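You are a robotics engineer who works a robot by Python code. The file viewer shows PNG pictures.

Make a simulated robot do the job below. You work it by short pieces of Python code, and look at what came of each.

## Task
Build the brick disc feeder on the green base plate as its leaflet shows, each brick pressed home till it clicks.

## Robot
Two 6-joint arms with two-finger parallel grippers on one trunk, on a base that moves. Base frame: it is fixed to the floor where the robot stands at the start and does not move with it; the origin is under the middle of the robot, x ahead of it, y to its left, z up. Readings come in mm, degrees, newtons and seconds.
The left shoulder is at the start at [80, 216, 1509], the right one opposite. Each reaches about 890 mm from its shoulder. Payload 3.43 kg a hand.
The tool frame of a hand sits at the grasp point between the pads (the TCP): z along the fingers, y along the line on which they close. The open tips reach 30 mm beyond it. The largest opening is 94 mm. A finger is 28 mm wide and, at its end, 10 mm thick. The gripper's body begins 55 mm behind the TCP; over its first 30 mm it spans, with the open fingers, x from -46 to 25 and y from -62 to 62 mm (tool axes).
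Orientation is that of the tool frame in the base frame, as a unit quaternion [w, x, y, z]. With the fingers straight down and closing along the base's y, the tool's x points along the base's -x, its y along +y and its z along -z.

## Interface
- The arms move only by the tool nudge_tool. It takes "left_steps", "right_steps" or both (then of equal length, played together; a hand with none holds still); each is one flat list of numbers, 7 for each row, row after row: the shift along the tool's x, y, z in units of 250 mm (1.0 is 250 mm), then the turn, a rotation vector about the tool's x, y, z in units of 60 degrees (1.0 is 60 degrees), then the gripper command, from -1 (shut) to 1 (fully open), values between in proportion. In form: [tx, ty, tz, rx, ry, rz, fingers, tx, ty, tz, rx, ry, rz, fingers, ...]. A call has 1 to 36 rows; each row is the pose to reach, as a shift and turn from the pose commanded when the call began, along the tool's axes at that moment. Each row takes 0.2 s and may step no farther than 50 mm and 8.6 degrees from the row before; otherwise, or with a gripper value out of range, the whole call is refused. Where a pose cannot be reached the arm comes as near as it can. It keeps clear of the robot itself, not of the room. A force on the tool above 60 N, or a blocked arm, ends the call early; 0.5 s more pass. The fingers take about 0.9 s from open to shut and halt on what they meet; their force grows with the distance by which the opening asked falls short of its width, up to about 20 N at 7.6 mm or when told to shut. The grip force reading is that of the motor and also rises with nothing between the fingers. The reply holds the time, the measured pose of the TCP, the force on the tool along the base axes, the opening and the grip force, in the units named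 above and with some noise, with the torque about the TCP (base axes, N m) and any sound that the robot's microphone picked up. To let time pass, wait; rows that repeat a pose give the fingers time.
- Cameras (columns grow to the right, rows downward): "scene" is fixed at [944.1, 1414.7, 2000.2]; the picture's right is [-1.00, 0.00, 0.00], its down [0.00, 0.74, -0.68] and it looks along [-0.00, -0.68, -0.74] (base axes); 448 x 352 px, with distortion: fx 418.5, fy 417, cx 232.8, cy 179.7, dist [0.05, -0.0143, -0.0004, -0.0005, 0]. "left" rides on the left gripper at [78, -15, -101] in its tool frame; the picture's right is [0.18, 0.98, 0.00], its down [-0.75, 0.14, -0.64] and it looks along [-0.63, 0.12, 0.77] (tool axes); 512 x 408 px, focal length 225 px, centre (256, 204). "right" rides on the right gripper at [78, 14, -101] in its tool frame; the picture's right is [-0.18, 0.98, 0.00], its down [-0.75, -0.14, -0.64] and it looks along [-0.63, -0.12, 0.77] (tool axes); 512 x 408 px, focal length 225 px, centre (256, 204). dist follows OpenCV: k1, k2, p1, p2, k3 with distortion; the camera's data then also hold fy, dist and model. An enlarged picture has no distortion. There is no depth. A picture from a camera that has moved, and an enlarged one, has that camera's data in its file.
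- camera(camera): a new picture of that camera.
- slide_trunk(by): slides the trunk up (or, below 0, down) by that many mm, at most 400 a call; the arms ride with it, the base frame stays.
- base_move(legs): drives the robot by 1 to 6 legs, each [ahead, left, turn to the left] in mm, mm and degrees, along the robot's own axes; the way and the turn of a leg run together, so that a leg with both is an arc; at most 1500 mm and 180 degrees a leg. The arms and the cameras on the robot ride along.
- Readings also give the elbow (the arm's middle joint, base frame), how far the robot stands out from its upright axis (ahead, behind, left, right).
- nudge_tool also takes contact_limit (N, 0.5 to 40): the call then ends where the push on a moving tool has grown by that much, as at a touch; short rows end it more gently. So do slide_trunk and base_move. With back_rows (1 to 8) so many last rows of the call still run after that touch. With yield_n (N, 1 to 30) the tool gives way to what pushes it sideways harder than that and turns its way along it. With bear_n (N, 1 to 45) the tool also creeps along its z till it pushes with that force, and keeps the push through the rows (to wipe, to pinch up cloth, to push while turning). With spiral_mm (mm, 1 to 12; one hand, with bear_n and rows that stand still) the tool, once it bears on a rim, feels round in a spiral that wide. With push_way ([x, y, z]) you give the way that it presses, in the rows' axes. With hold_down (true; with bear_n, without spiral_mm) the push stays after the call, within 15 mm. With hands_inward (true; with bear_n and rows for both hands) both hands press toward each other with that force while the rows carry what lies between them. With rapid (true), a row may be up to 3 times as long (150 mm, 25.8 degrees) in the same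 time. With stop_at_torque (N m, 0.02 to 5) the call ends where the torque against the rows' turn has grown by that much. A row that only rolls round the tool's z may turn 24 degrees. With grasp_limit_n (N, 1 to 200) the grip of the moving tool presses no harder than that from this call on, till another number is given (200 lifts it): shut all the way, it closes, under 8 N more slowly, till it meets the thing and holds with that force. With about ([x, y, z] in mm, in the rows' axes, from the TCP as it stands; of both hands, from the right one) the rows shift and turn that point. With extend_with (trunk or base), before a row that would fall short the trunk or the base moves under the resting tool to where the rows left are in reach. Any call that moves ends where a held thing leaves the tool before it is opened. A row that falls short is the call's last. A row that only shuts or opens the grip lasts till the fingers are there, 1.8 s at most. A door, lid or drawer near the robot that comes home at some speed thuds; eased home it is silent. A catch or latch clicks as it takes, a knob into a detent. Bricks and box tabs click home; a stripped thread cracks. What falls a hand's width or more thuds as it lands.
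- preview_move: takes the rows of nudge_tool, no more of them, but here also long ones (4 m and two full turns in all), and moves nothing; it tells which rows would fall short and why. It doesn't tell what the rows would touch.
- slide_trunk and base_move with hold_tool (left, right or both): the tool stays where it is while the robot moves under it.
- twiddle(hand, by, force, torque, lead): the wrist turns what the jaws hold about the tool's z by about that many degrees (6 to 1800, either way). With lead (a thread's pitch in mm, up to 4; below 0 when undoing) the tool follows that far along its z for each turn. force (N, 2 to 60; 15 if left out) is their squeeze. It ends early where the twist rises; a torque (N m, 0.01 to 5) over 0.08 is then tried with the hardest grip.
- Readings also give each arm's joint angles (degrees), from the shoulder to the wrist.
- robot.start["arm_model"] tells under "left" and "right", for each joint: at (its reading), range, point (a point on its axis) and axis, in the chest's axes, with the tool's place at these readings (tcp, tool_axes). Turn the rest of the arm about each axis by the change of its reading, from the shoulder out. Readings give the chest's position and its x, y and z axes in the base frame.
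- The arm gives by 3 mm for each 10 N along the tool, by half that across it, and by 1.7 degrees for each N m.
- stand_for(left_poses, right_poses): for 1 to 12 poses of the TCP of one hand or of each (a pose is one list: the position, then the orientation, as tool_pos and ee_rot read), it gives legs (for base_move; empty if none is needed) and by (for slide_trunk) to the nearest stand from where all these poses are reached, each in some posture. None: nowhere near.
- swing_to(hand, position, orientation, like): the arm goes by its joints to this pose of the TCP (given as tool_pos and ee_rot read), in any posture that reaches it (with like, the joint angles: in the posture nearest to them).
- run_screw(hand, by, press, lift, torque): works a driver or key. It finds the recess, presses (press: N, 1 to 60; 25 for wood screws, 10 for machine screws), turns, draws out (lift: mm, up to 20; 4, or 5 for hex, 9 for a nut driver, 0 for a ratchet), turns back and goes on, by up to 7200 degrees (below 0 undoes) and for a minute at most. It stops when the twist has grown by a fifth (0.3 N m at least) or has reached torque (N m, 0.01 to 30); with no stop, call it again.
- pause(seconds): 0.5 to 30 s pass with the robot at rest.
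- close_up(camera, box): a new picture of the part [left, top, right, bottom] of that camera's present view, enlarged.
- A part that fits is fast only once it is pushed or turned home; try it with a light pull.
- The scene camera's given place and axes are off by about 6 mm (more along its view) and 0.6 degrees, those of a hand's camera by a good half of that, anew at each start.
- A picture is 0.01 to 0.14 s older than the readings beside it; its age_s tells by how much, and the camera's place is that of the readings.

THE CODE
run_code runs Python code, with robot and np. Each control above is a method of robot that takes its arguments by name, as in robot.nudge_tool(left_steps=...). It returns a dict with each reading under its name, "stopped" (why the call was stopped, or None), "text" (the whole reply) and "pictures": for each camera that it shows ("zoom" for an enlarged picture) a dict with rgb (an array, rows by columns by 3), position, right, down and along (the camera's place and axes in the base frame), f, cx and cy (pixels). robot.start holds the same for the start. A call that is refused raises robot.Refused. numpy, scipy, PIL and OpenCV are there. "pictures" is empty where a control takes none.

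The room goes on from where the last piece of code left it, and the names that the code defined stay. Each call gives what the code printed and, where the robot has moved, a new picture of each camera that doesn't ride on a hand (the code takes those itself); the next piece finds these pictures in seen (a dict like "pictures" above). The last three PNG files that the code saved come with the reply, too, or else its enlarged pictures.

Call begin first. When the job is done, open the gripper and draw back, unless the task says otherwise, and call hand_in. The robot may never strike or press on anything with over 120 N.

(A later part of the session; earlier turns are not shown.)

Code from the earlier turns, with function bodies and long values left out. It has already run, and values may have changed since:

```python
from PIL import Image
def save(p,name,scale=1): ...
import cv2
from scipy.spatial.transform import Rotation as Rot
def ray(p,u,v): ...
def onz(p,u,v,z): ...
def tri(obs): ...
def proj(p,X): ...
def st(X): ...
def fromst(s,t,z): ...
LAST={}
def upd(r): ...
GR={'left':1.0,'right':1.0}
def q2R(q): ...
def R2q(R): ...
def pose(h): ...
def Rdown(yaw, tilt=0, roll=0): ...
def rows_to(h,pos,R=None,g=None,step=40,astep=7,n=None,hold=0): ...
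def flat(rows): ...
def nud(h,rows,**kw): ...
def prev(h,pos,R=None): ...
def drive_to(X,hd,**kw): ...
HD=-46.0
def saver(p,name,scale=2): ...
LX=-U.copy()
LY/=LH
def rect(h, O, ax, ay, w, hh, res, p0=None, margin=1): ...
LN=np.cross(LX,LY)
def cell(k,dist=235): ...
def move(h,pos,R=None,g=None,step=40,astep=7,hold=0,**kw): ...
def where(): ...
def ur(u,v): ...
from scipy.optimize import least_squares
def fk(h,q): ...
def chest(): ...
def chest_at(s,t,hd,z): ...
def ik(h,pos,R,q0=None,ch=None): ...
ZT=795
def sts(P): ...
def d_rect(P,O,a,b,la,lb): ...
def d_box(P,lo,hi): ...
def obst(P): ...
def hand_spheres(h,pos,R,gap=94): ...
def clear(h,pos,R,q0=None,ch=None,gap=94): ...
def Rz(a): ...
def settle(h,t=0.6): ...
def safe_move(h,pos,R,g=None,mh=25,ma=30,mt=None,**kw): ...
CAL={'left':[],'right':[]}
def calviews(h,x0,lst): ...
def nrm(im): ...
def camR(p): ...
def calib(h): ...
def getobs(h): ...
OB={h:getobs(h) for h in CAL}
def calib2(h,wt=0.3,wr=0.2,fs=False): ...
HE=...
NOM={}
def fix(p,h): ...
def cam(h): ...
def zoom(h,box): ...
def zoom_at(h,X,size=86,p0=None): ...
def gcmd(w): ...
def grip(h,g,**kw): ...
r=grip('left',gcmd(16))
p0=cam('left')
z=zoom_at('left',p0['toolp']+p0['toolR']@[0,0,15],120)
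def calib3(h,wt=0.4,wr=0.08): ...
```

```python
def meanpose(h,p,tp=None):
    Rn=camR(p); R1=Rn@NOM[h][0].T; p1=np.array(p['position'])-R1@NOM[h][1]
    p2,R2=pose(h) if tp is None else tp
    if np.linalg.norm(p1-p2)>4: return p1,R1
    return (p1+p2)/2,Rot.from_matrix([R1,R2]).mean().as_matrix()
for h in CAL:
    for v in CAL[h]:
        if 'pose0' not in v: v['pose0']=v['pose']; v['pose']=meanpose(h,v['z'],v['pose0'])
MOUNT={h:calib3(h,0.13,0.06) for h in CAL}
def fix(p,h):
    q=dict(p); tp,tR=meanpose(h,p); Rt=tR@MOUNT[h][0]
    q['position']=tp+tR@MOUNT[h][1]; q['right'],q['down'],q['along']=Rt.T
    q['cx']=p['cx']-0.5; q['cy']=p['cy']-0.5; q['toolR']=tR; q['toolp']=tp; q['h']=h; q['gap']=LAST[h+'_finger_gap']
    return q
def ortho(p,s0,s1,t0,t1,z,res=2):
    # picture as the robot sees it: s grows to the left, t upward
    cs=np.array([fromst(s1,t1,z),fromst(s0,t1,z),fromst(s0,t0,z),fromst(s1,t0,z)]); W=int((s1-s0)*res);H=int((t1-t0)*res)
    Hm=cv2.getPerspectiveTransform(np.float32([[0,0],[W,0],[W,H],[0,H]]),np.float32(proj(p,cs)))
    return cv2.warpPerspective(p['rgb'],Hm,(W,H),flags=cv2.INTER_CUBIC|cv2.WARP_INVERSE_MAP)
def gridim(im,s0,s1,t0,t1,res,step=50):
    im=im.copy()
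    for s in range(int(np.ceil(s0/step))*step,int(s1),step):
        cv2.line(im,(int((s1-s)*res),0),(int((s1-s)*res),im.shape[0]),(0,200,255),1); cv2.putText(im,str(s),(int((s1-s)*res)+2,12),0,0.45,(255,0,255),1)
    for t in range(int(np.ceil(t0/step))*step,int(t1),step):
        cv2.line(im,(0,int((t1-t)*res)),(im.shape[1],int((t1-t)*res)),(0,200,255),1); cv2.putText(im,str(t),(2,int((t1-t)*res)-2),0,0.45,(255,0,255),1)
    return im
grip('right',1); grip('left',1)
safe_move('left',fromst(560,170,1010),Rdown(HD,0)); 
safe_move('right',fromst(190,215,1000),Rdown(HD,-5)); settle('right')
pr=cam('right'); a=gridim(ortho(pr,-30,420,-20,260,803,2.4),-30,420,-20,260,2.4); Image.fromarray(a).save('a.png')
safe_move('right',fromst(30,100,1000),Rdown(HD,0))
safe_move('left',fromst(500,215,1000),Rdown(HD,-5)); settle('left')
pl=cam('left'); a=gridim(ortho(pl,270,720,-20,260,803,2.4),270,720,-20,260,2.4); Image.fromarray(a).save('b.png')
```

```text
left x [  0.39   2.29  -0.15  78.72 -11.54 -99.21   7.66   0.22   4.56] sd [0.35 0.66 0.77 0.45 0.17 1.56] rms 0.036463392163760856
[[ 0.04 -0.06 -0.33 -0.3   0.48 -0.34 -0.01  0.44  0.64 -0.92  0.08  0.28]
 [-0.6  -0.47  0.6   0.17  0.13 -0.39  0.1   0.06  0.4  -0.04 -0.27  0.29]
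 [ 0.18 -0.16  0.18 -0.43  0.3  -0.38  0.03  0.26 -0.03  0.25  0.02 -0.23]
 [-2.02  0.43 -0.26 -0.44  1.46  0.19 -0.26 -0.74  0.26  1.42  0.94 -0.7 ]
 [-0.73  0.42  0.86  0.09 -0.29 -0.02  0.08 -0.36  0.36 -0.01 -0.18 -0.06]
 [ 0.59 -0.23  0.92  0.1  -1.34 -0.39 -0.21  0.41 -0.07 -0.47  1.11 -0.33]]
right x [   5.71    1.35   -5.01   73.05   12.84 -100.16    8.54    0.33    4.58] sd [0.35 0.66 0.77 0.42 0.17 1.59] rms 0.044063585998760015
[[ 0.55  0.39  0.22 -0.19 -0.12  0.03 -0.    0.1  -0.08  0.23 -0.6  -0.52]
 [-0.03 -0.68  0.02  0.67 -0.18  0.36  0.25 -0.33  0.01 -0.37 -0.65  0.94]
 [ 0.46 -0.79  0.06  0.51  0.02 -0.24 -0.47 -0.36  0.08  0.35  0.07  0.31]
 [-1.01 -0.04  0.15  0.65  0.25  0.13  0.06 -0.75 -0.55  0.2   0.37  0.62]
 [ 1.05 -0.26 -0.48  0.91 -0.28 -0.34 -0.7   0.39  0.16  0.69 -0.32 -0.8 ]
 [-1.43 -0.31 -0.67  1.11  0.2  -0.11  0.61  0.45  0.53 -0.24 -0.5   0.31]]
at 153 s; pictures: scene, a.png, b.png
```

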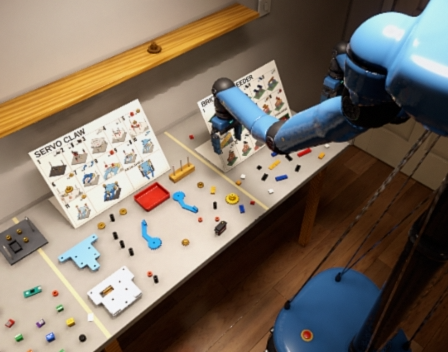

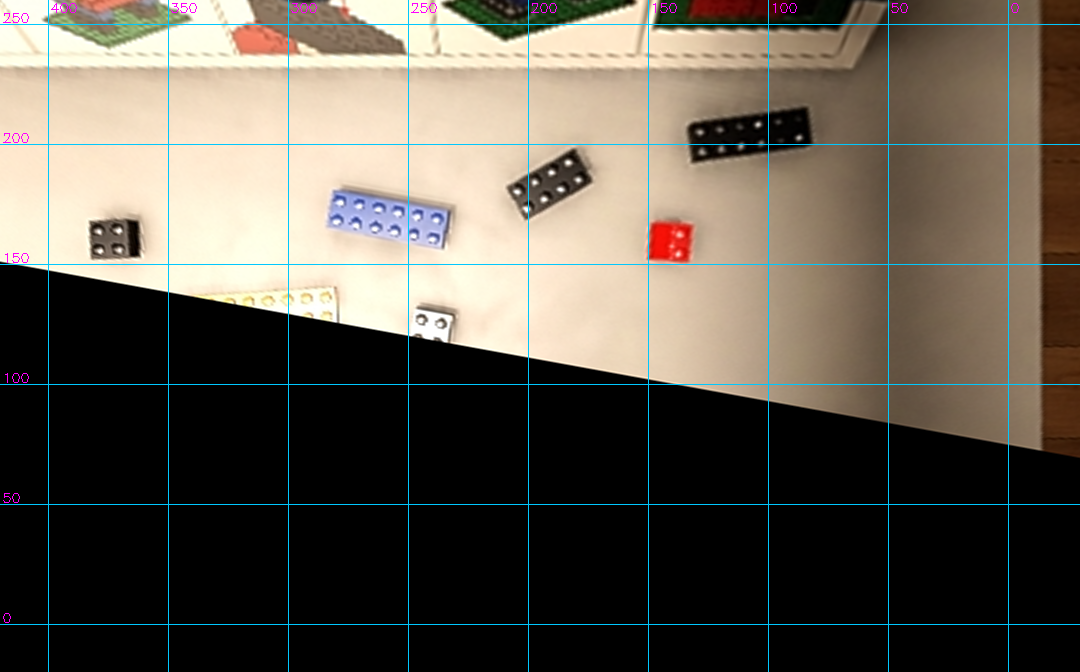

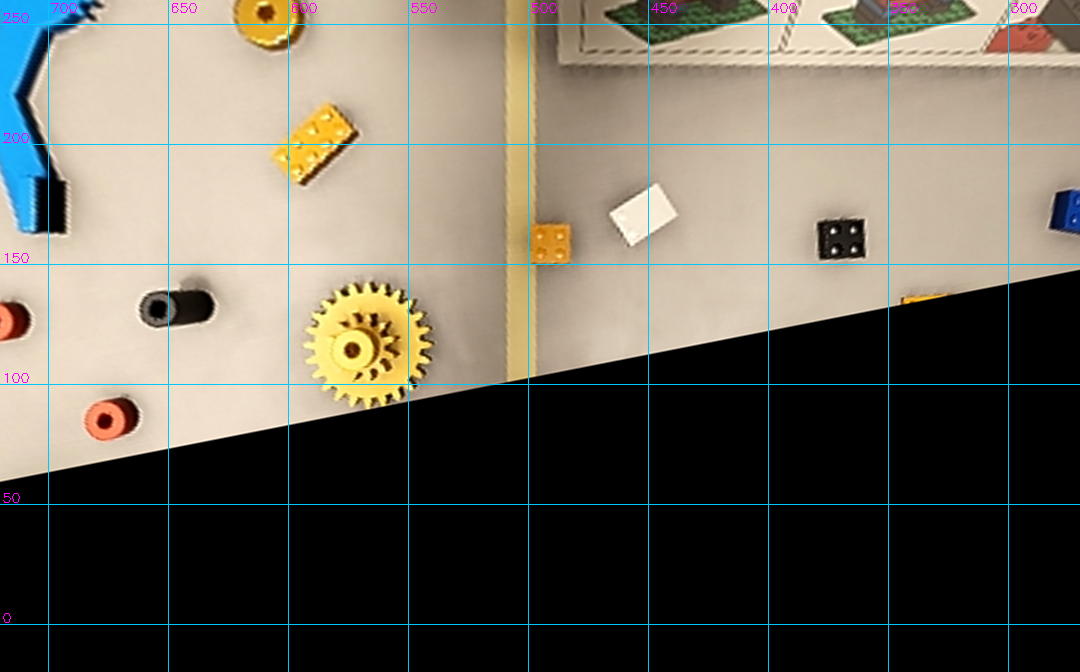

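```python
safe_move('left',fromst(560,60,1020),Rdown(HD,-5)); settle('left')
pl2=cam('left'); a=gridim(ortho(pl2,370,770,-20,260,803,2.6),370,770,-20,260,2.6); Image.fromarray(a).save('b.png')
safe_move('right',fromst(220,60,1020),Rdown(HD,-5)); settle('right')
pr2=cam('right'); a=gridim(ortho(pr2,-30,420,-20,260,803,2.4),-30,420,-20,260,2.4); Image.fromarray(a).save('a.png')
```

```text
at 158 s; pictures: scene, b.png, a.png
```

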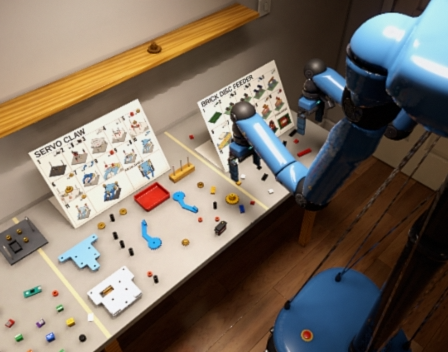

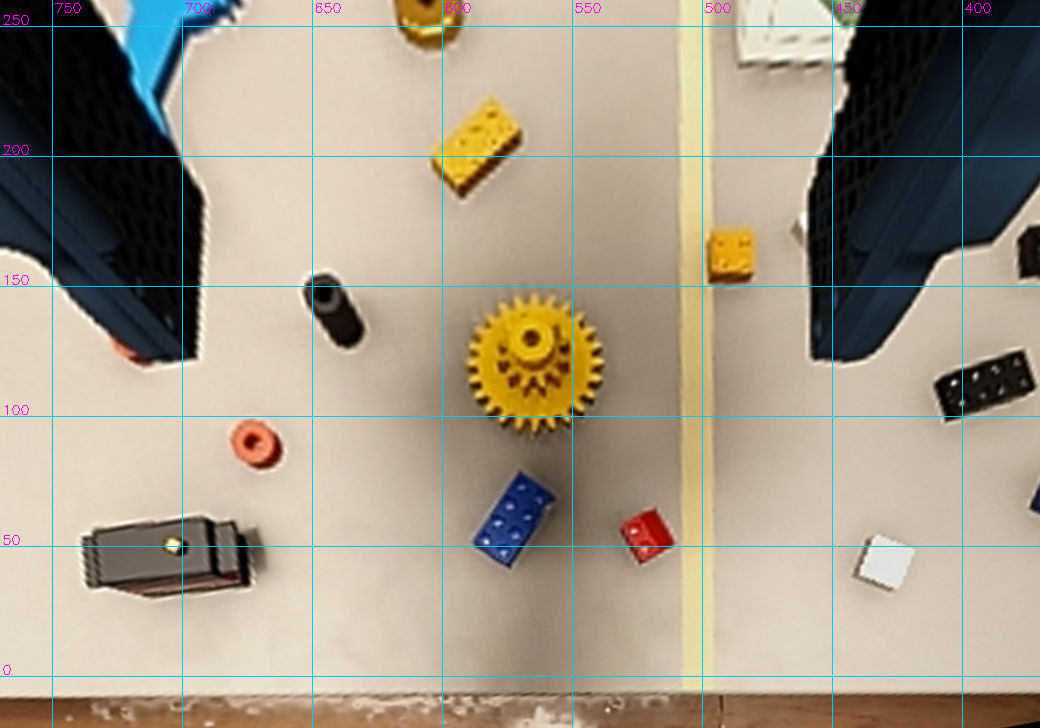

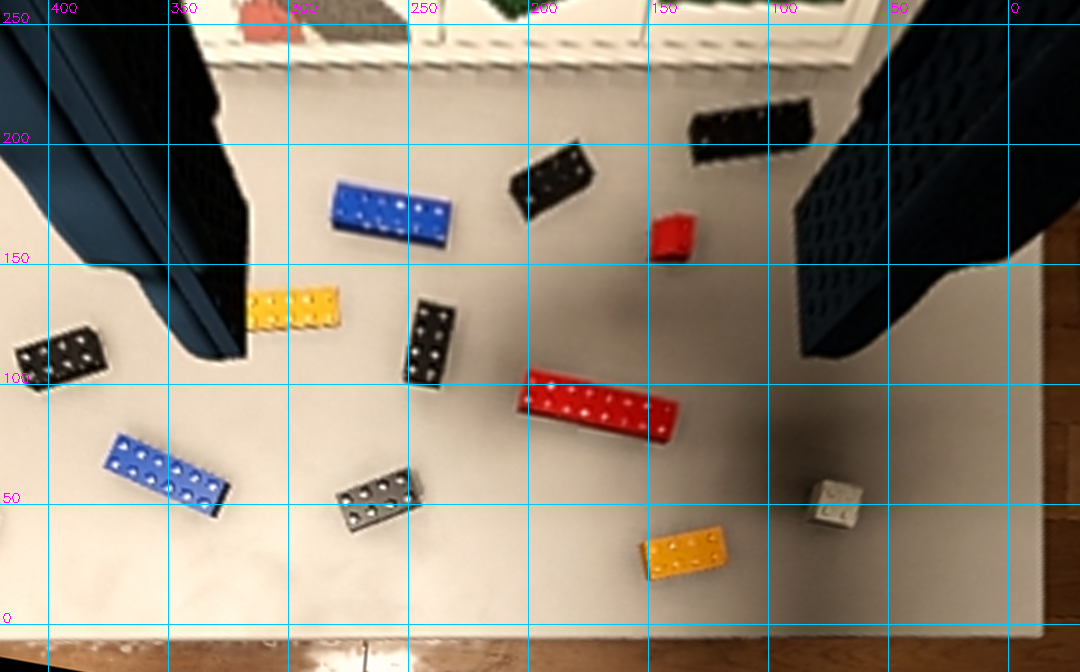

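```python
from scipy.ndimage import map_coordinates, gaussian_filter
DIM=dict(gap=0.1,sr=2.4,sh=1.7,lip=1.7)
def Tm(R,p): T=np.eye(4); T[:3,:3]=R; T[:3,3]=p; return T
def app(T,P): return np.asarray(P)@T[:3,:3].T+T[:3,3]
def inv(T): return Tm(T[:3,:3].T,-T[:3,:3].T@T[:3,3])
def boxplanes(lo,hi): return np.array([[1,0,0,hi[0]],[-1,0,0,-lo[0]],[0,1,0,hi[1]],[0,-1,0,-lo[1]],[0,0,1,hi[2]],[0,0,-1,-lo[2]]],float)
class Part:
    # origin: middle of the underside; x along nx; a slope is high at +x
    def __init__(s,kind,nx,ny,ds=0.6):
        s.kind,s.nx,s.ny=kind,nx,ny; h=s.h=9.6 if kind in('brick','slope') else 3.2
        a=s.a=nx*4-DIM['gap']; b=s.b=ny*4-DIM['gap']; E=[]
        if kind=='slope':
            xs=nx*4-8; l=DIM['lip']; prof=[(-a,0),(a,0),(a,h),(xs,h),(-a,l)]
            n=np.array([-(h-l),0,xs+a]); n=n/np.linalg.norm(n); s.planes=np.r_[boxplanes([-a,-b,0],[a,b,h]),[np.r_[n,n@[xs,0,h]]]]
        else:
            prof=[(-a,0),(a,0),(a,h),(-a,h)]; s.planes=boxplanes([-a,-b,0],[a,b,h])
        for k,(x,z) in enumerate(prof):
            x2,z2=prof[(k+1)%len(prof)]
            E+=[((x,-b,z),(x,b,z)),((x,-b,z),(x2,-b,z2)),((x,b,z),(x2,b,z2))]
        P=[];T=[];K=[]
        for p,q in E:
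            p=np.array(p,float);q=np.array(q,float);L=np.linalg.norm(q-p); n=max(1,int((L-0.8)/ds))
            for k in (np.arange(n)+.5)/n: P.append(p+(q-p)*(0.4+k*(L-0.8))/L);T.append((q-p)/L);K.append(1 if max(p[2],q[2])==0 else 0)
        s.studs=np.array([(8*i-4*(nx-1),8*j-4*(ny-1)) for i in range(nx) for j in range(ny) if kind!='tile' and(kind!='slope' or i==nx-1)],float).reshape(-1,2)
        for x,y in s.studs:
            for an in np.arange(20)*np.pi/10:
                P.append([x+DIM['sr']*np.cos(an),y+DIM['sr']*np.sin(an),h+DIM['sh']]);T.append([-np.sin(an),np.cos(an),0]);K.append(2)
                P.append([x+DIM['sr']*np.cos(an),y+DIM['sr']*np.sin(an),h]);T.append([-np.sin(an),np.cos(an),0]);K.append(3)
        s.P=np.array(P,float);s.T=np.array(T,float);s.K=np.array(K)
def hit_planes(o,P,pl,eps):
    D=P-o; den=D@pl[:,:3].T; num=(pl[:,3]-eps)-pl[:,:3]@o
    with np.errstate(divide='ignore',invalid='ignore'): t=num/den
    t0=np.where(den<0,t,-np.inf).max(1); t1=np.where(den>0,t,np.inf).min(1)
    return (np.maximum(t0,0)<np.minimum(t1,1))&~((den==0)&(num<0)).any(1)
def hit_studs(o,P,part,eps):
    if len(part.studs)==0: return np.zeros(len(P),bool)
    D=P-o; za=(part.h-o[2])/D[:,2]; zb=(part.h+DIM['sh']-eps-o[2])/D[:,2]
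    t0=np.clip(np.minimum(za,zb),0,1); t1=np.clip(np.maximum(za,zb),0,1)
    c=part.studs-o[:2]; tt=np.clip((D[:,:2]@c.T)/(D[:,:2]**2).sum(1)[:,None],t0[:,None],t1[:,None])
    d=np.linalg.norm(tt[:,:,None]*D[:,None,:2]-c[None],axis=2)
    return (d<DIM['sr']-eps).any(1)&(t1>t0)
def hand_solids(gap,m=1.0):
    L=[boxplanes([-46,-64,-200],[27,64,-53])]
    for sy in(-1,1):
        for z0,z1,th in((12,30,10),(-15,12,17),(-60,-15,22)):
            y=sorted([sy*(gap/2-m*0.8),sy*(gap/2+th+m)]); L.append(boxplanes([-14-m,y[0],z0-m],[14+m,y[1],z1+m]))
    return L
def visible(p,Pw,items,hand=True):
    o=p['position']; v=np.ones(len(Pw),bool)
    for part,T in items:
        Ti=inv(T); ol=app(Ti,o); Pl=app(Ti,Pw)
        v&=~hit_planes(ol,Pl,part.planes,0.04)
        idx=np.where(v)[0]; v[idx]&=~hit_studs(ol,Pl[idx],part,0.04)
    if hand:
        Ti=inv(Tm(p['toolR'],p['toolp'])); ol=app(Ti,o); Pl=app(Ti,Pw)
        for pl in hand_solids(p['gap']): v&=~hit_planes(ol,Pl,pl,0)
    uv=proj(p,Pw); H,W=p['rgb'].shape[:2]
    return v&(uv[:,0]>4)&(uv[:,0]<W-5)&(uv[:,1]>4)&(uv[:,1]<H-5)
def prep(p,sig):
    c=p.setdefault('_g',{})
    if sig not in c:
        I=np.sqrt(p['rgb'].astype(np.float32)+4)
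        c[sig]=(np.stack([gaussian_filter(I[...,k],sig,order=(0,1)) for k in range(3)],-1)*sig,np.stack([gaussian_filter(I[...,k],sig,order=(1,0)) for k in range(3)],-1)*sig)
    return c[sig]
def gradn(p,uv,n,sig):
    gx,gy=prep(p,sig); sh=uv.shape[:-1]; m=uv.reshape(-1,2).astype(np.float32); N_=len(m); W=2000; pad=(-N_)%W
    m=np.r_[m,np.zeros((pad,2),np.float32)].reshape(-1,W,2)
    a=cv2.remap(gx,m,None,cv2.INTER_LINEAR).reshape(-1,3)[:N_].reshape(*sh,3); b=cv2.remap(gy,m,None,cv2.INTER_LINEAR).reshape(-1,3)[:N_].reshape(*sh,3)
    return np.linalg.norm(a*n[...,:1]+b*n[...,1:],axis=-1)
def dT(x,c):  # x: tx,ty,tz,rx,ry,rz(deg) about the point c, own axes
    R=Rot.from_rotvec(np.radians(x[3:])).as_matrix(); return Tm(R,x[:3]+c-R@c)
def samples(p,group,T,occ,kinds):
    P=np.concatenate([app(Tl,pt.P) for pt,Tl in group]); Tn=np.concatenate([pt.T@Tl[:3,:3].T for pt,Tl in group]); K=np.concatenate([pt.K for pt,Tl in group])
    k=np.isin(K,kinds); P,Tn,K=P[k],Tn[k],K[k]
    uv=proj(p,app(T,P)); k=(uv>0).all(1)&(uv[:,0]<512)&(uv[:,1]<408); P,Tn,K=P[k],Tn[k],K[k]
    v=visible(p,app(T,P),[(pt,T@Tl) for pt,Tl in group]+list(occ)); P,Tn,K=P[v],Tn[v],K[v]
    uv=proj(p,app(T,P)); d=proj(p,app(T,P+0.05*Tn))-uv; d/=np.linalg.norm(d,axis=1)[:,None]
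    return P,uv,np.c_[-d[:,1],d[:,0]],K
def coarse(p,group,T,occ=(),rx=4,ry=4,ra=6,da=2,st_=0.4):
    P,uv,n,K=samples(p,group,T,occ,(0,1,2)); 
    if len(P)>500: k=np.random.RandomState(0).choice(len(P),500,replace=False); P,n=P[k],n[k]
    sig=max(1.2,round(p['f']/np.linalg.norm(T[:3,3]-p['position'])*0.25,1)); best=(-1,)
    xs=np.arange(-rx,rx+.01,st_); ys=np.arange(-ry,ry+.01,st_); G=np.array([(x,y,0) for x in xs for y in ys])
    for a in np.arange(-ra,ra+.01,da):
        uv=proj(p,app(T,(P@Rz(a).T)[None]+G[:,None])); g=gradn(p,uv,n[None],sig); sc=np.sqrt(g).mean(1); i=sc.argmax()
        if sc[i]>best[0]: best=(sc[i],G[i],a)
    return T@Tm(Rz(best[2]),best[1])
def fit(ps,group,T,occ=(),free=(0,1,5),rs=(0.7,0.45,0.3,0.25),kinds=(0,1,2,3),prior=None,verbose=False):
    if isinstance(ps,dict): ps=[ps]
    free=list(free); tot=np.zeros(6)
    for r in rs:
        data=[]
        for p in ps:
            P,uv,n,K=samples(p,group,T,occ,kinds)
            if len(P)==0: continue
            sc=p['f']/((app(T,P)-p['position'])@p['along']).mean(); rp=max(1.6,r*sc); o=np.arange(-np.ceil(rp)-1,np.ceil(rp)+1.01,0.5)
            g=gradn(p,uv[:,None]+o[None,:,None]*n[:,None],n[:,None],1.0)
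            pk=np.zeros_like(g,bool); pk[:,1:-1]=(g[:,1:-1]>=g[:,:-2])&(g[:,1:-1]>g[:,2:]); pk&=(np.abs(o)<=rp)[None]
            s=g*pk*np.exp(-0.5*(o/rp)**2)[None]; j=np.clip(s.argmax(1),1,len(o)-2); i=np.arange(len(P)); ok=s[i,j]>0.06
            a,b,c=g[i,j-1],g[i,j],g[i,j+1]; off=o[j]+0.5*np.clip(0.5*(a-c)/(a-2*b+c-1e-9),-1,1)
            w=np.sqrt(np.minimum(b,0.6)/0.6)
            data.append((p,P[ok],(uv+off[:,None]*n)[ok],n[ok],w[ok]/sc,K[ok],len(P)))
        def f(x):
            y=np.zeros(6); y[free]=x; Tt=T@dT(y,np.zeros(3))
            out=[((proj(p,app(Tt,P))-m)*n).sum(1)*w for p,P,m,n,w,K,_ in data]
            if prior is not None: out.append(np.repeat(((tot+y)*np.array(prior))[free]*0.05,4))
            return np.concatenate(out)
        s=least_squares(f,np.zeros(len(free)),loss='cauchy',f_scale=0.06,x_scale=1.0,diff_step=None)
        y=np.zeros(6); y[free]=s.x; T=T@dT(y,np.zeros(3)); tot+=y
    nt=sum(d[6] for d in data); info=dict(n=nt,inl=round(float((np.abs(s.fun)<0.1).sum()/max(1,nt)),2),med=round(float(np.median(np.abs(s.fun))),3),d=tot.round(2))
    if verbose: print(info)
    return T,info
def overlay(p,layers,name=None,scale=2,crop=None,gamma=0.7):
    im=(255*(p['rgb']/255.)**gamma).astype(np.uint8); im=cv2.resize(im,None,fx=scale,fy=scale,interpolation=cv2.INTER_CUBIC)
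    allit=[it for items,c in layers for it in items]
    for items,col in layers:
        for pt,T in items:
            Pw=app(T,pt.P); Pw=Pw[visible(p,Pw,allit)]
            for u,v in (proj(p,Pw)+0.5)*scale-0.5: cv2.circle(im,(int(round(u*16)),int(round(v*16))),14,col,-1,cv2.LINE_AA,4)
    im=im[::-1,::-1]
    if name: Image.fromarray(im).save(name)
    return im
I4=np.eye(4)
def Tst(s,t,ang,z=None): return Tm(Rz(ang+HD-90),fromst(s,t,ZT if z is None else z))
def showT(T): 
    e=Rot.from_matrix(T[:3,:3]).as_euler('ZYX',degrees=True); return np.r_[st(T[:3,3]),(e[0]-HD+90+180)%360-180,e[1],e[2]].round(2)
b8=Part('brick',8,2); T=Tst(171,91,-12); ps=[]
for (s_,t_,z_,yw) in((171,110,900,0),(171,100,890,70),(171,100,890,-70)):
    safe_move('right',fromst(s_,t_,z_),Rdown(HD+yw,0)); settle('right'); z=zoom_at('right',T[:3,3],100); ps.append(z)
    T1=coarse(z,[(b8,I4)],T); T1,info=fit(z,[(b8,I4)],T1,free=(0,1,2,5)); T1,info=fit(z,[(b8,I4)],T1,free=(0,1,2,5)); print(showT(T1),info)
    overlay(z,[([(b8,T1)],(0,255,0))],f'o{len(ps)}.png')
```

```text
[172.07  90.64 800.46 -12.63   0.     0.  ] {'n': 888, 'inl': 0.71, 'med': 0.062, 'd': array([-0.01, -0.02,  0.06,  0.  ,  0.  , -0.  ])}
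[172.42  90.72 799.96 -12.76   0.     0.  ] {'n': 880, 'inl': 0.73, 'med': 0.051, 'd': array([ 0., -0.,  0.,  0.,  0.,  0.])}
[173.27  90.04 800.71 -12.53   0.     0.  ] {'n': 900, 'inl': 0.75, 'med': 0.045, 'd': array([-1.48, -0.67,  4.96,  0.  ,  0.  ,  0.01])}
at 168 s; pictures: scene, o1.png, o2.png, o3.png
```

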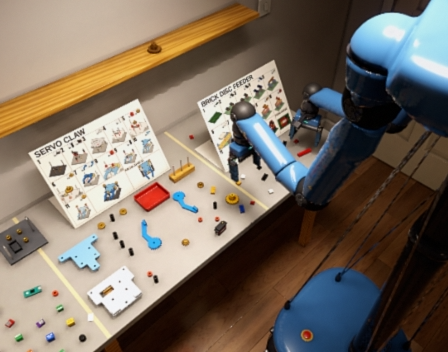

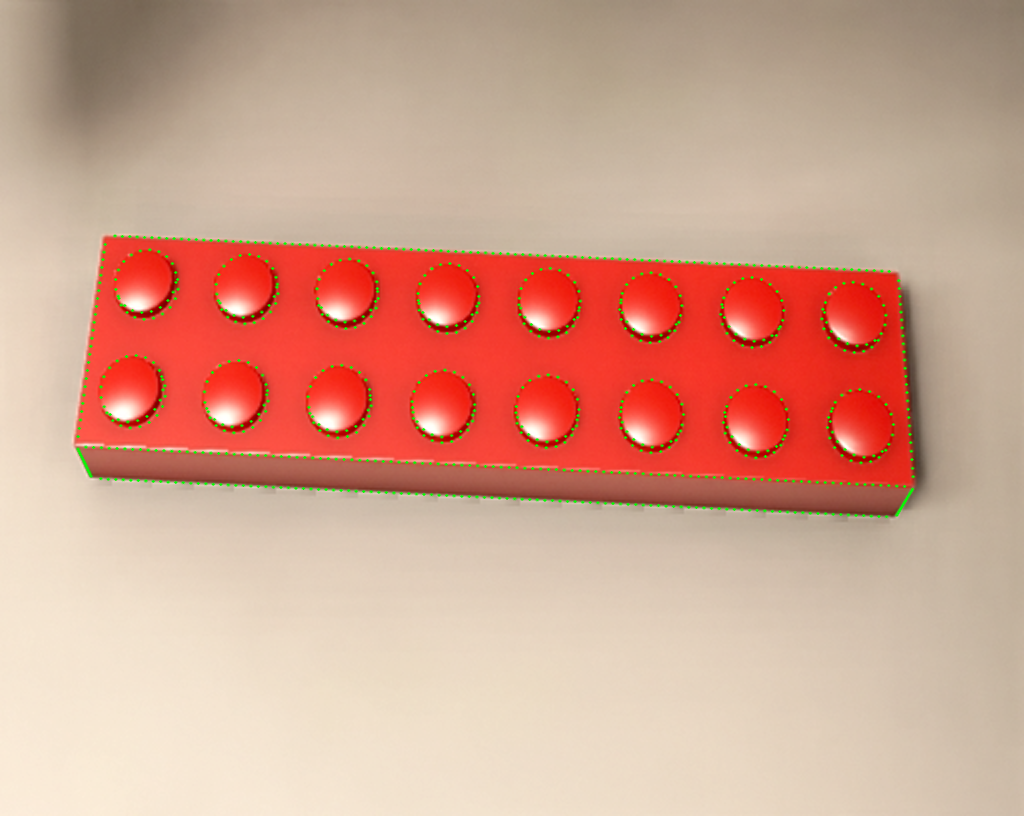

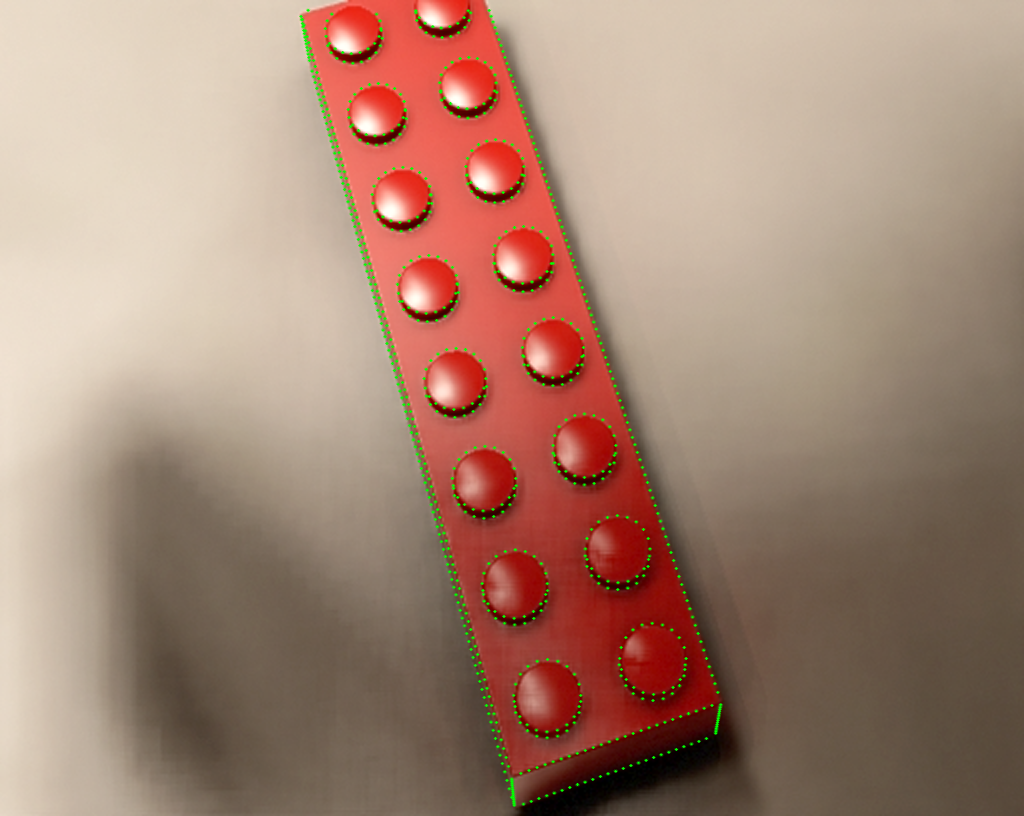

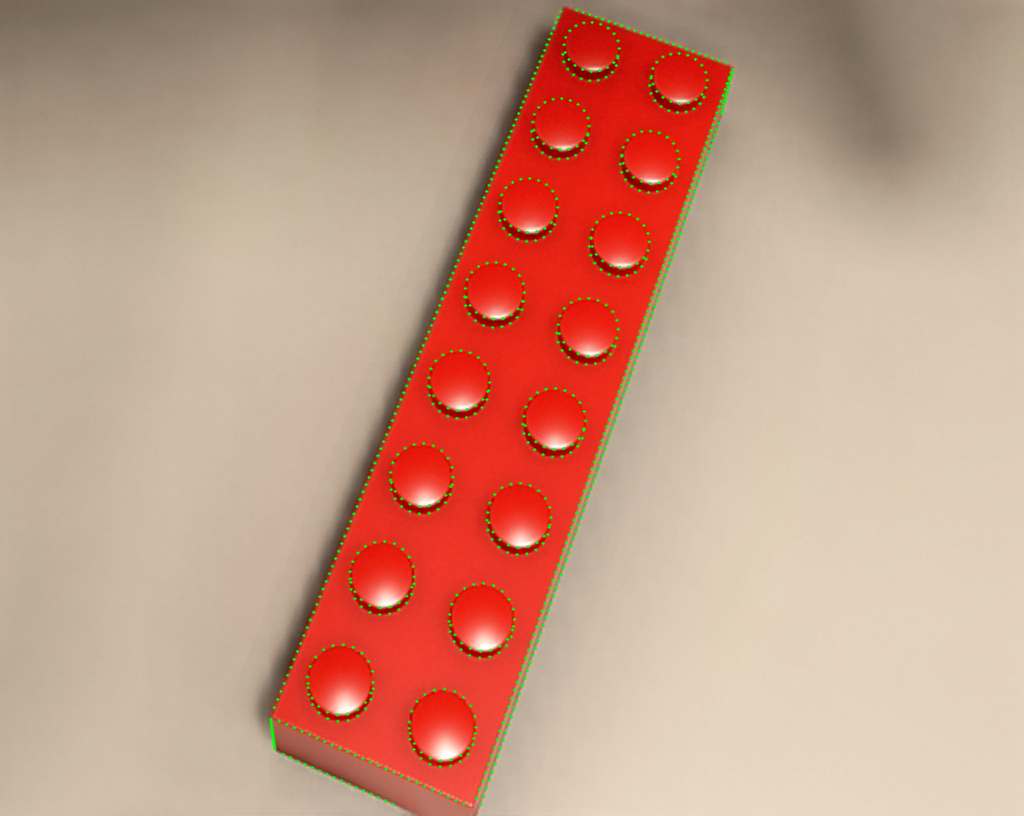

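```python
ZT=800.3
TR8=T1.copy()
def toolR_for(T,axis,near,tilt=0):
    # tool closes along the part's own axis ('x' or 'y'); near: wanted heading of the tool's -x
    a=np.degrees(np.arctan2(T[1,0],T[0,0]))+(0 if axis=='y' else 90)
    a=a+180*np.round((near-a)/180); return Rdown(a,tilt),a
R,a=toolR_for(TR8,'y',HD-90); print(a-HD)
c=TR8[:3,3].copy(); c[2]=ZT+30+25
safe_move('right',c,R,g=gcmd(40),mt=10); settle('right')
c[2]=ZT+30+5; move('right',c,R); r=settle('right'); print(r['right_mean force'],r['right_tool_pos'])
def rel(h,dw,rw=(0,0,0),n=1,g=None,hold=0,**kw):
    # shift dw and turn rw (deg) in base axes, from the commanded pose
    R0=pose(h)[1]; d=R0.T@np.array(dw,float); rv=R0.T@np.array(rw,float); g=GR[h] if g is None else g
    rows=[list(d*i/n/250)+list(rv*i/n/60)+[g] for i in range(1,n+1)]; rows+=[rows[-1]]*hold
    return nud(h,rows,**kw)
for i in range(9):
    r=rel('right',[0,0,-1 if i<3 else -0.5],hold=4); z=zoom_at('right',TR8[:3,3]+R@[15,0,0],110)
    T1=coarse(z,[(b8,I4)],TR8,rx=2,ry=2,ra=1,da=1); T1,info=fit(z,[(b8,I4)],T1,free=(0,1,2,5)); T1,info=fit(z,[(b8,I4)],T1,free=(0,1,2,5))
    print(r['right_tool_pos'],r.get('right_mean force'),app(inv(Tm(z['toolR'],z['toolp'])),T1[:3,3]),info['inl'])
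    if r['right_mean force'][2]>3: break
overlay(z,[([(b8,T1)],(0,255,0))],'a.png')
```

```text
-102.52758301507842
[0.32, -0.3, -0.3] [631.5, 153.0, 836.2]
[630.8, 153.3, 834.7] [-0.07, 0.12, -0.24] [-0.26  0.65 34.56] 0.76
[630.6, 153.1, 833.9] [0.08, -0.25, -0.28] [-0.3   0.44 33.28] 0.76
[630.4, 153.9, 832.4] [-0.02, 0.02, 0.1] [-0.04  1.34 32.29] 0.74
[631.6, 153.3, 831.9] [0.16, -0.04, 0.23] [-0.04  1.09 31.56] 0.76
[631.5, 153.3, 831.8] [0.12, 0.12, 0.23] [-0.02  1.19 31.52] 0.75
[631.6, 153.3, 831.8] [0.39, -0.01, -0.11] [-0.03  1.18 31.55] 0.74
[628.8, 152.8, 831.7] [0.01, -0.23, -0.15] [ 0.78  1.59 31.25] 0.74
[630.9, 152.5, 830.4] [-0.15, 0.33, -0.25] [ 0.27  0.95 30.76] 0.77
[630.6, 153.1, 831.2] [0.04, -0.01, 0.0] [-0.26  1.69 30.36] 0.73
at 181 s; pictures: scene, a.png
```

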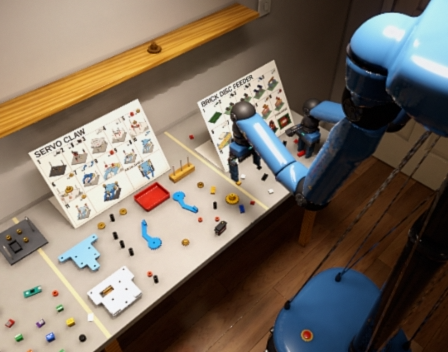

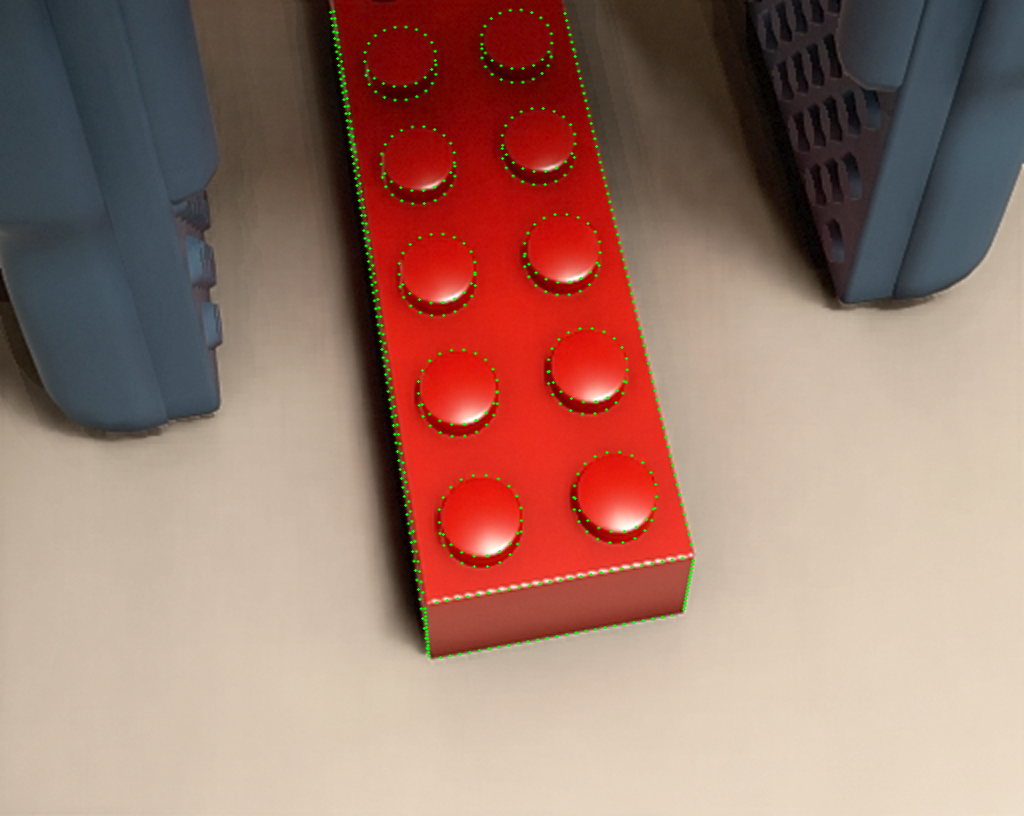

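```python
for i in range(8):
    r=rel('right',[0,0,-0.5],hold=4); z=zoom_at('right',TR8[:3,3]+R@[15,0,0],110)
    T1=coarse(z,[(b8,I4)],TR8,rx=2,ry=2,ra=1,da=1); T1,info=fit(z,[(b8,I4)],T1,free=(0,1,2,5)); T1,info=fit(z,[(b8,I4)],T1,free=(0,1,2,5))
    print(r['right_tool_pos'],r.get('right_mean force'),r['right_wrist_torque'],app(inv(Tm(z['toolR'],z['toolp'])),T1[:3,3]),info['inl'],r['chest position'],r['right_joint angles'])
    if r['right_mean force'][2]>4: break
print(r['text'])
r=rel('right',[0,0,4],hold=2)
```

```text
[631.4, 154.3, 830.7] [0.04, 0.02, 0.33] [-0.01, -0.01, 0.01] [ 0.1   1.23 29.66] 0.76 [456.3, 657.3, 1509.7] [0.8, 12.2, 0.0, 60.8, -0.2, -73.1, 101.3]
[631.6, 152.1, 829.8] [-0.01, 0.05, -0.3] [0.02, 0.0, -0.01] [ 0.56  0.17 29.49] 0.82 [456.2, 657.4, 1509.7] [0.9, 12.4, 0.0, 60.5, -0.2, -73.0, 101.2]
[630.3, 151.7, 830.4] [0.24, -0.17, 0.62] [0.0, -0.03, 0.0] [ 0.82  1.53 29.24] 0.74 [456.2, 657.4, 1509.7] [1.0, 12.2, 0.0, 60.8, -0.2, -73.0, 101.1]
[630.5, 151.3, 830.3] [-0.85, -0.01, 2.68] [-0.01, -0.03, 0.0] [ 0.81  1.14 29.27] 0.74 [456.1, 657.6, 1510.4] [1.0, 12.3, 0.0, 60.6, -0.2, -72.9, 101.1]
[630.5, 151.3, 830.3] [-0.99, 0.87, 3.26] [-0.02, -0.05, -0.01] [ 0.8   1.14 29.26] 0.77 [456.1, 657.7, 1510.4] [1.0, 12.3, 0.0, 60.5, -0.2, -72.9, 101.1]
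[630.5, 151.3, 830.3] [-1.16, 1.02, 5.47] [0.03, -0.01, 0.03] [ 0.78  1.14 29.3 ] 0.76 [455.9, 658.0, 1510.4] [1.0, 12.4, 0.0, 60.4, -0.1, -72.9, 101.1]
time_s: 187.5
left_tool_pos: [888.4, 441.1, 1021.0]
left_ee_rot: [-0.042, 0.391, 0.919, 0.017]
left_force: [-0.6, 0.4, 0.2]
left_mean force: [-0.12, 0.02, -0.23]
left_wrist_torque: [0.0, 0.02, 0.04]
left_finger_gap: 94.2
left_grasp_force: 0.1
left_joint angles: [-7.5, 7.6, 0.0, 101.4, 0.9, -114.2, 8.1]
left_elbow: [716.0, 679.0, 1155.0]
right_tool_pos: [630.5, 151.3, 830.3]
right_ee_rot: [0.0, 0.962, 0.272, -0.001]
right_force: [-1.6, 0.1, 5.0]
right_mean force: [-1.16, 1.02, 5.47]
right_wrist_torque: [0.03, -0.01, 0.03]
right_finger_gap: 39.6
right_grasp_force: 0.1
right_joint angles: [1.0, 12.4, 0.0, 60.4, -0.1, -72.9, 101.1]
right_elbow: [432.4, 368.4, 1165.1]
right joints allow a turn about the tool's z of: [70.0, -270.0]
trunk travel left (down, up): [-841.0, -1.0]
robot x, y, heading: [454.2, 658.1, -46.4]
stands out: [538.0, 397.0, 367.0, 355.0]
chest position: [455.9, 658.0, 1510.4]
chest axes: [[0.6897, -0.7241, 0.0005], [0.7241, 0.6897, -0.0001], [-0.0002, 0.0005, 1.0]]
at 188 s; pictures: scene, 322_zoom.png, 325_zoom.png, 328_zoom.png
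```

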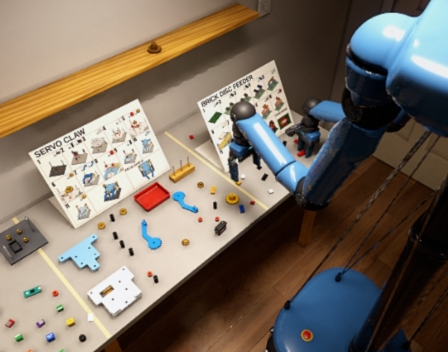

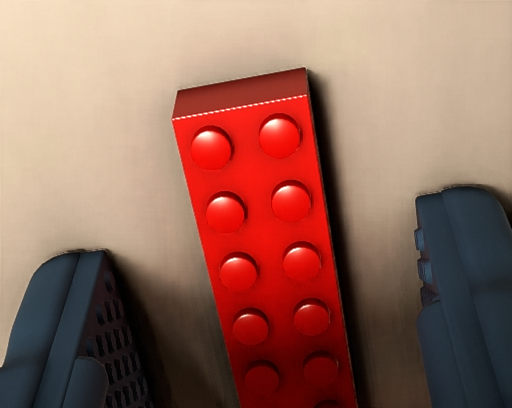

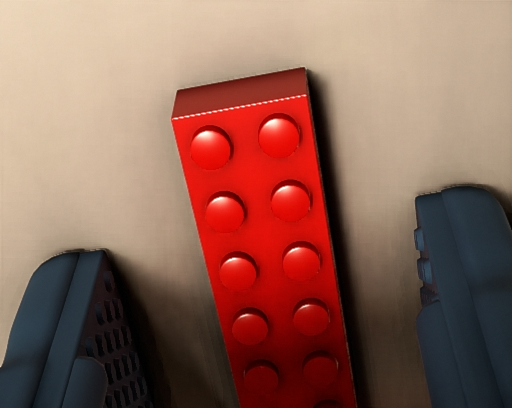

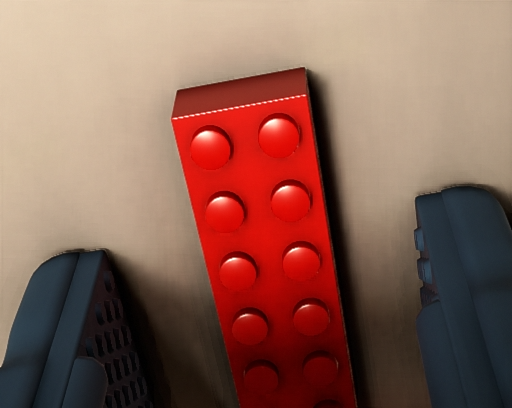

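```python
MOUNT['right']=(MOUNT['right'][0],MOUNT['right'][1]+np.array([0,0,0.73]))
rel('right',[0,0,100],n=4)
safe_move('right',fromst(0,60,1100),Rdown(HD-70,35),g=1); settle('right')
p=cam('right'); saver(p,'a.png'); p6=p
```

```text
at 192 s; pictures: scene, a.png
```

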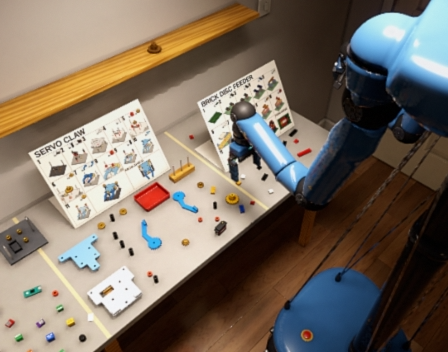

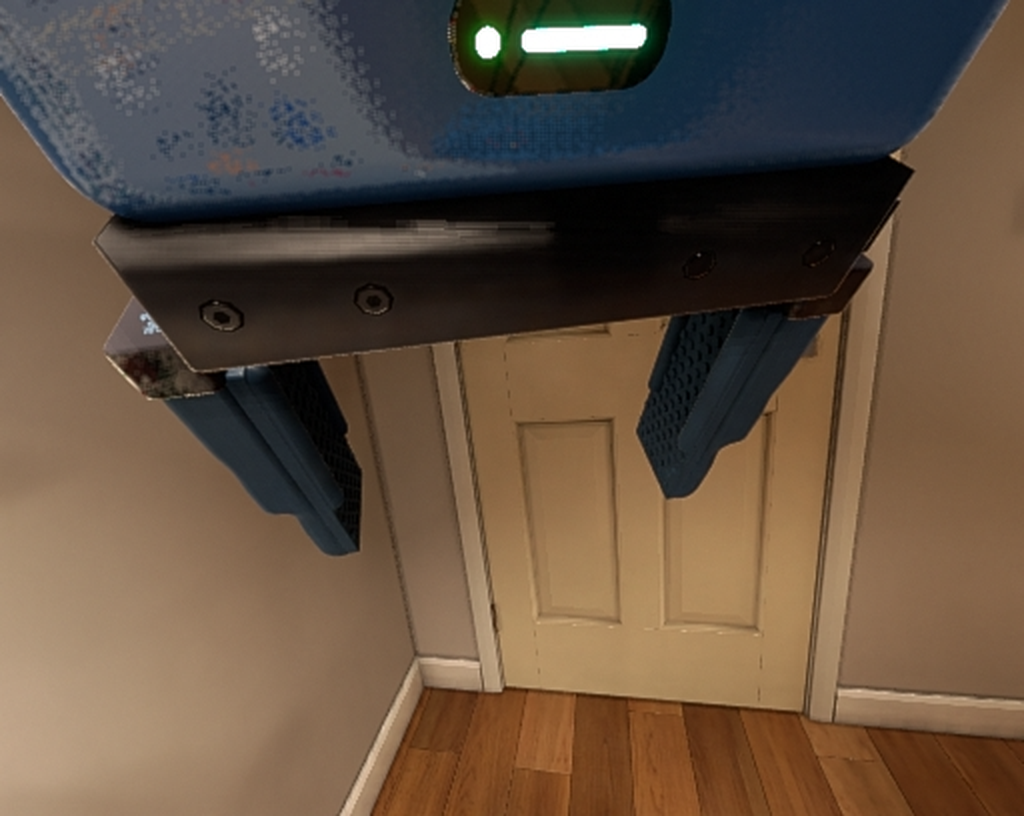

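```python
for n,(u,v) in dict(corner=(424,687),skirt=(372,812),doorL=(503,688),doorR=(806,713),frame=(832,722),sk2=(1020,735)).items(): print(n,st(onz(p6,*ur(u,v),0)))
qq=[0,10,0,70,0,-80,0]
for (s_,t_,hd,cz) in((-360,200,44,1510),(-360,200,44,1300),(-330,200,44,1200),(-330,200,44,1150),(-300,200,44,1150)):
    ch=chest_at(s_,t_,hd,cz); print(s_,t_,hd,cz)
    for nm,pos,R in(('plate',fromst(195,508,831),Rdown(44+18)),('plateup',fromst(195,508,880),Rdown(44+18)),('r2',fromst(436,492,835),Rdown(44,0)),('r2t',fromst(436,492,835),Rdown(44,20)),('front',fromst(65,125,831),Rdown(44)),('out',fromst(-60,440,880),Rdown(44))):
        c=clear('right',pos,R,q0=qq,ch=ch); print('  ',nm,c['err'],c['q'],{k:v for k,v in c['hand'].items() if v<80},{k:v for k,v in c['arm'].items() if v<100})
```

```text
corner [-862.46  617.02    0.  ]
skirt [-531.01  612.67    0.  ]
doorL [-882.78  377.35    0.  ]
doorR [-888.39 -423.02    0.  ]
frame [-869.41 -474.37    0.  ]
sk2 [-880.07 -870.57    0.  ]
-360 200 44 1510
   plate 0.0 [ 11.  32.   0.  28.  -0. -61. -29.] {'strut': 8, 'wall': 38, 'table': 1} {'leaf': 68, 'shelf': -30, 'wall': 47}
   plateup 0.0 [ 11.  25.   0.  52.  -0. -76. -29.] {'strut': 21, 'shelf': 45, 'wall': 38, 'table': 50} {'leaf': 74, 'shelf': -16, 'wall': 47}
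   r2 143.8 [  6.  48.   0.  12.   0. -40.  -6.] {'leaf': 66, 'strut': 14, 'pins': 75, 'wall': 55, 'table': 5} {'leaf': 52, 'shelf': -47, 'wall': 81}
   r2t 114.9 [  7.  45.   0.  12.   3. -27.  -9.] {'leaf': 69, 'strut': -1, 'wall': 55, 'table': 4} {'leaf': 49, 'shelf': -45, 'wall': 79}
   front 0.0 [-40.  22.   0.  46.   0. -68.  40.] {'leaf': 49, 'table': 1} {}
   out 0.0 [  6. -20.   0. 104.  -0. -84.  -6.] {'table': 58} {'leaf': 82, 'shelf': 86}
-360 200 44 1300
   plate 0.0 [  11.   22.    0.   85.   -0. -107.  -29.] {'strut': 8, 'wall': 38, 'table': 1} {'leaf': 66, 'strut': 98, 'shelf': 94, 'wall': 47}
   plateup 0.3 [  11.   24.    0.   91.   -0. -115.  -29.] {'strut': 21, 'shelf': 45, 'wall': 38, 'table': 50} {'leaf': 56, 'shelf': 45, 'wall': 47}
   r2 60.3 [  6.  63.   0.  12.  -0. -64.  -6.] {'leaf': 66, 'strut': 14, 'pins': 75, 'wall': 55, 'table': 5} {'leaf': 48, 'shelf': -30, 'wall': 72}
   r2t 17.3 [  7.  61.   0.  12.   3. -51.  -8.] {'leaf': 69, 'strut': -1, 'wall': 55, 'table': 4} {'leaf': 48, 'strut': 87, 'shelf': -24, 'wall': 66}
   front 0.0 [ -40.   17.    0.   93.    0. -110.   40.] {'leaf': 49, 'table': 1} {'leaf': 96}
   out 20.1 [   6.  -21.    0.  140.   -0. -115.   -6.] {'table': 58} {'leaf': 98}
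-330 200 44 1200
   plate 38.0 [  12.   18.    0.  105.   -0. -115.  -30.] {'strut': 8, 'wall': 38, 'table': 1} {'leaf': 85, 'strut': 76, 'wall': 51, 'table': 44}
   plateup 64.3 [  12.   18.    0.  112.   -0. -115.  -30.] {'strut': 21, 'shelf': 45, 'wall': 38, 'table': 50} {'leaf': 72, 'shelf': 86, 'wall': 55, 'table': 48}
   r2 17.7 [  6.  71.   0.  12.  -0. -80.  -6.] {'leaf': 66, 'strut': 14, 'pins': 75, 'wall': 55, 'table': 5} {'leaf': 41, 'shelf': 2, 'wall': 66}
   r2t 0.0 [  7.  50.   0.  52.   2. -82.  -7.] {'leaf': 69, 'strut': -1, 'wall': 55, 'table': 4} {'leaf': 41, 'strut': 63, 'shelf': 95, 'wall': 63}
   front 43.6 [ -43.   13.    0.  112.    0. -115.   43.] {'leaf': 49, 'table': 1} {'leaf': 73, 'table': 75}
   out 90.2 [   7.  -22.    0.  147.   -0. -115.   -7.] {'table': 58} {}
-330 200 44 1150
   plate 64.8 [  12.   18.    0.  112.   -0. -115.  -30.] {'strut': 8, 'wall': 38, 'table': 1} {'leaf': 89, 'strut': 67, 'wall': 55, 'table': 8}
   plateup 90.1 [  12.   19.    0.  117.   -0. -115.  -30.] {'strut': 21, 'shelf': 45, 'wall': 38, 'table': 50} {'leaf': 75, 'strut': 91, 'wall': 58, 'table': 12}
   r2 10.7 [  6.  75.   0.  12.  -0. -85.  -6.] {'leaf': 66, 'strut': 14, 'pins': 75, 'wall': 55, 'table': 5} {'leaf': 30, 'shelf': 29, 'wall': 65}
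   r2t 0.0 [  7.  52.   0.  57.   2. -90.  -7.] {'leaf': 69, 'strut': -1, 'wall': 55, 'table': 4} {'leaf': 58, 'strut': 42, 'wall': 63}
   front 70.3 [ -43.   14.    0.  118.    0. -115.   43.] {'leaf': 49, 'table': 1} {'leaf': 65, 'table': 47}
   out 133.8 [   7.  -19.    0.  147.   -0. -115.   -7.] {'table': 58} {}
-300 200 44 1150
   plate 70.9 [  13.   13.    0.  119.   -0. -115.  -31.] {'strut': 8, 'wall': 38, 'table': 1} {'leaf': 90, 'strut': 67, 'wall': 57, 'table': -1}
   plateup 96.3 [  13.   14.    0.  124.   -0. -115.  -31.] {'strut': 21, 'shelf': 45, 'wall': 38, 'table': 50} {'leaf': 74, 'strut': 90, 'wall': 61, 'table': 6}
   r2 0.0 [   7.   64.    0.   36.   -0. -100.   -7.] {'leaf': 66, 'strut': 14, 'pins': 75, 'wall': 55, 'table': 5} {'leaf': 20, 'strut': 77, 'shelf': 71, 'wall': 63}
   r2t 0.0 [  7.  46.   0.  69.   3. -95.  -7.] {'leaf': 69, 'strut': -1, 'wall': 55, 'table': 4} {'leaf': 63, 'strut': 23, 'wall': 63, 'table': 71}
   front 73.9 [ -46.   10.    0.  123.    0. -115.   46.] {'leaf': 49, 'table': 1} {'leaf': 58, 'table': 40}
   out 144.5 [   9.  -22.    0.  147.   -0. -115.   -9.] {'table': 58} {'leaf': 96, 'table': 90}
at 192 s; pictures: none, as the robot has not moved
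```

```python
def rob(a,l,z):
    x,y,h=LAST['robot x, y, heading']; return np.array([x,y,0])+Rz(h)@[a,l,0]+[0,0,z]
def hdg(): return LAST['robot x, y, heading'][2]
safe_move('right',rob(450,-260,960),Rdown(hdg(),0))
safe_move('right',rob(300,-216,910),Rdown(hdg(),0))
safe_move('left',rob(250,400,920),Rdown(hdg()+30,0))
print(LAST['stands out']); where()
r=drive_to(fromst(-370,-420,0),44); where(); print(LAST['stands out'])
```

```text
short by 56.2 ["left hand out of reach, approached as far as the arm can: row 8 (row 8: the arm would meet the robot's body; short by 21.0 mm and 2.0 degrees)"]
[343.0, 397.0, 422.0, 355.0]
base [ 397.7  -396.86    0.  ] -46.4 L [ 756.   -107.74  935.  ] R [ 177.77 -100.62  911.1 ] chest z 1509.7
base [-349.36 -421.86    0.  ] 41.6 L [ -49.59 -765.99  935.3 ] R [ -65.13 -189.19  910.3 ] chest z 1510.5
[343.0, 391.0, 422.0, 353.0]
at 207 s; pictures: scene
```

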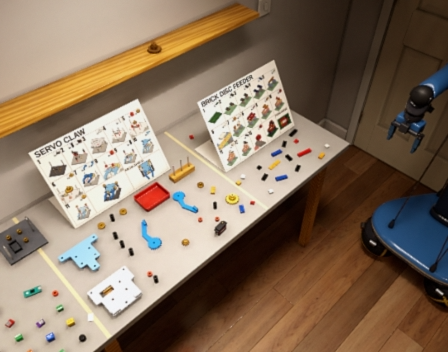

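```python
upd(robot.base_move(legs=[[0,0,44-hdg()]])); where()
drive_to(fromst(-380,0,0),44); where()
drive_to(fromst(-380,190,0),44); where(); print(LAST['stands out'])
safe_move('right',fromst(-40,480,930),Rdown(44,15)); settle('right')
p=cam('right'); saver(p,'a.png'); p7=p
```

```text
base [-347.74 -422.1     0.  ] 44.0 L [ -64.47 -779.52  936.1 ] R [ -53.42 -202.77  910.7 ] chest z 1510.3
base [-383.5    -6.96    0.  ] 44.4 L [ -97.7  -368.73  936.1 ] R [-86.01 207.94 910.2 ] chest z 1510.1
base [-380.99  188.05    0.  ] 44.4 L [ -93.47 -172.49  934.7 ] R [-83.44 406.19 910.9 ] chest z 1509.8
[343.0, 392.0, 425.0, 339.0]
at 216 s; pictures: scene, a.png
```

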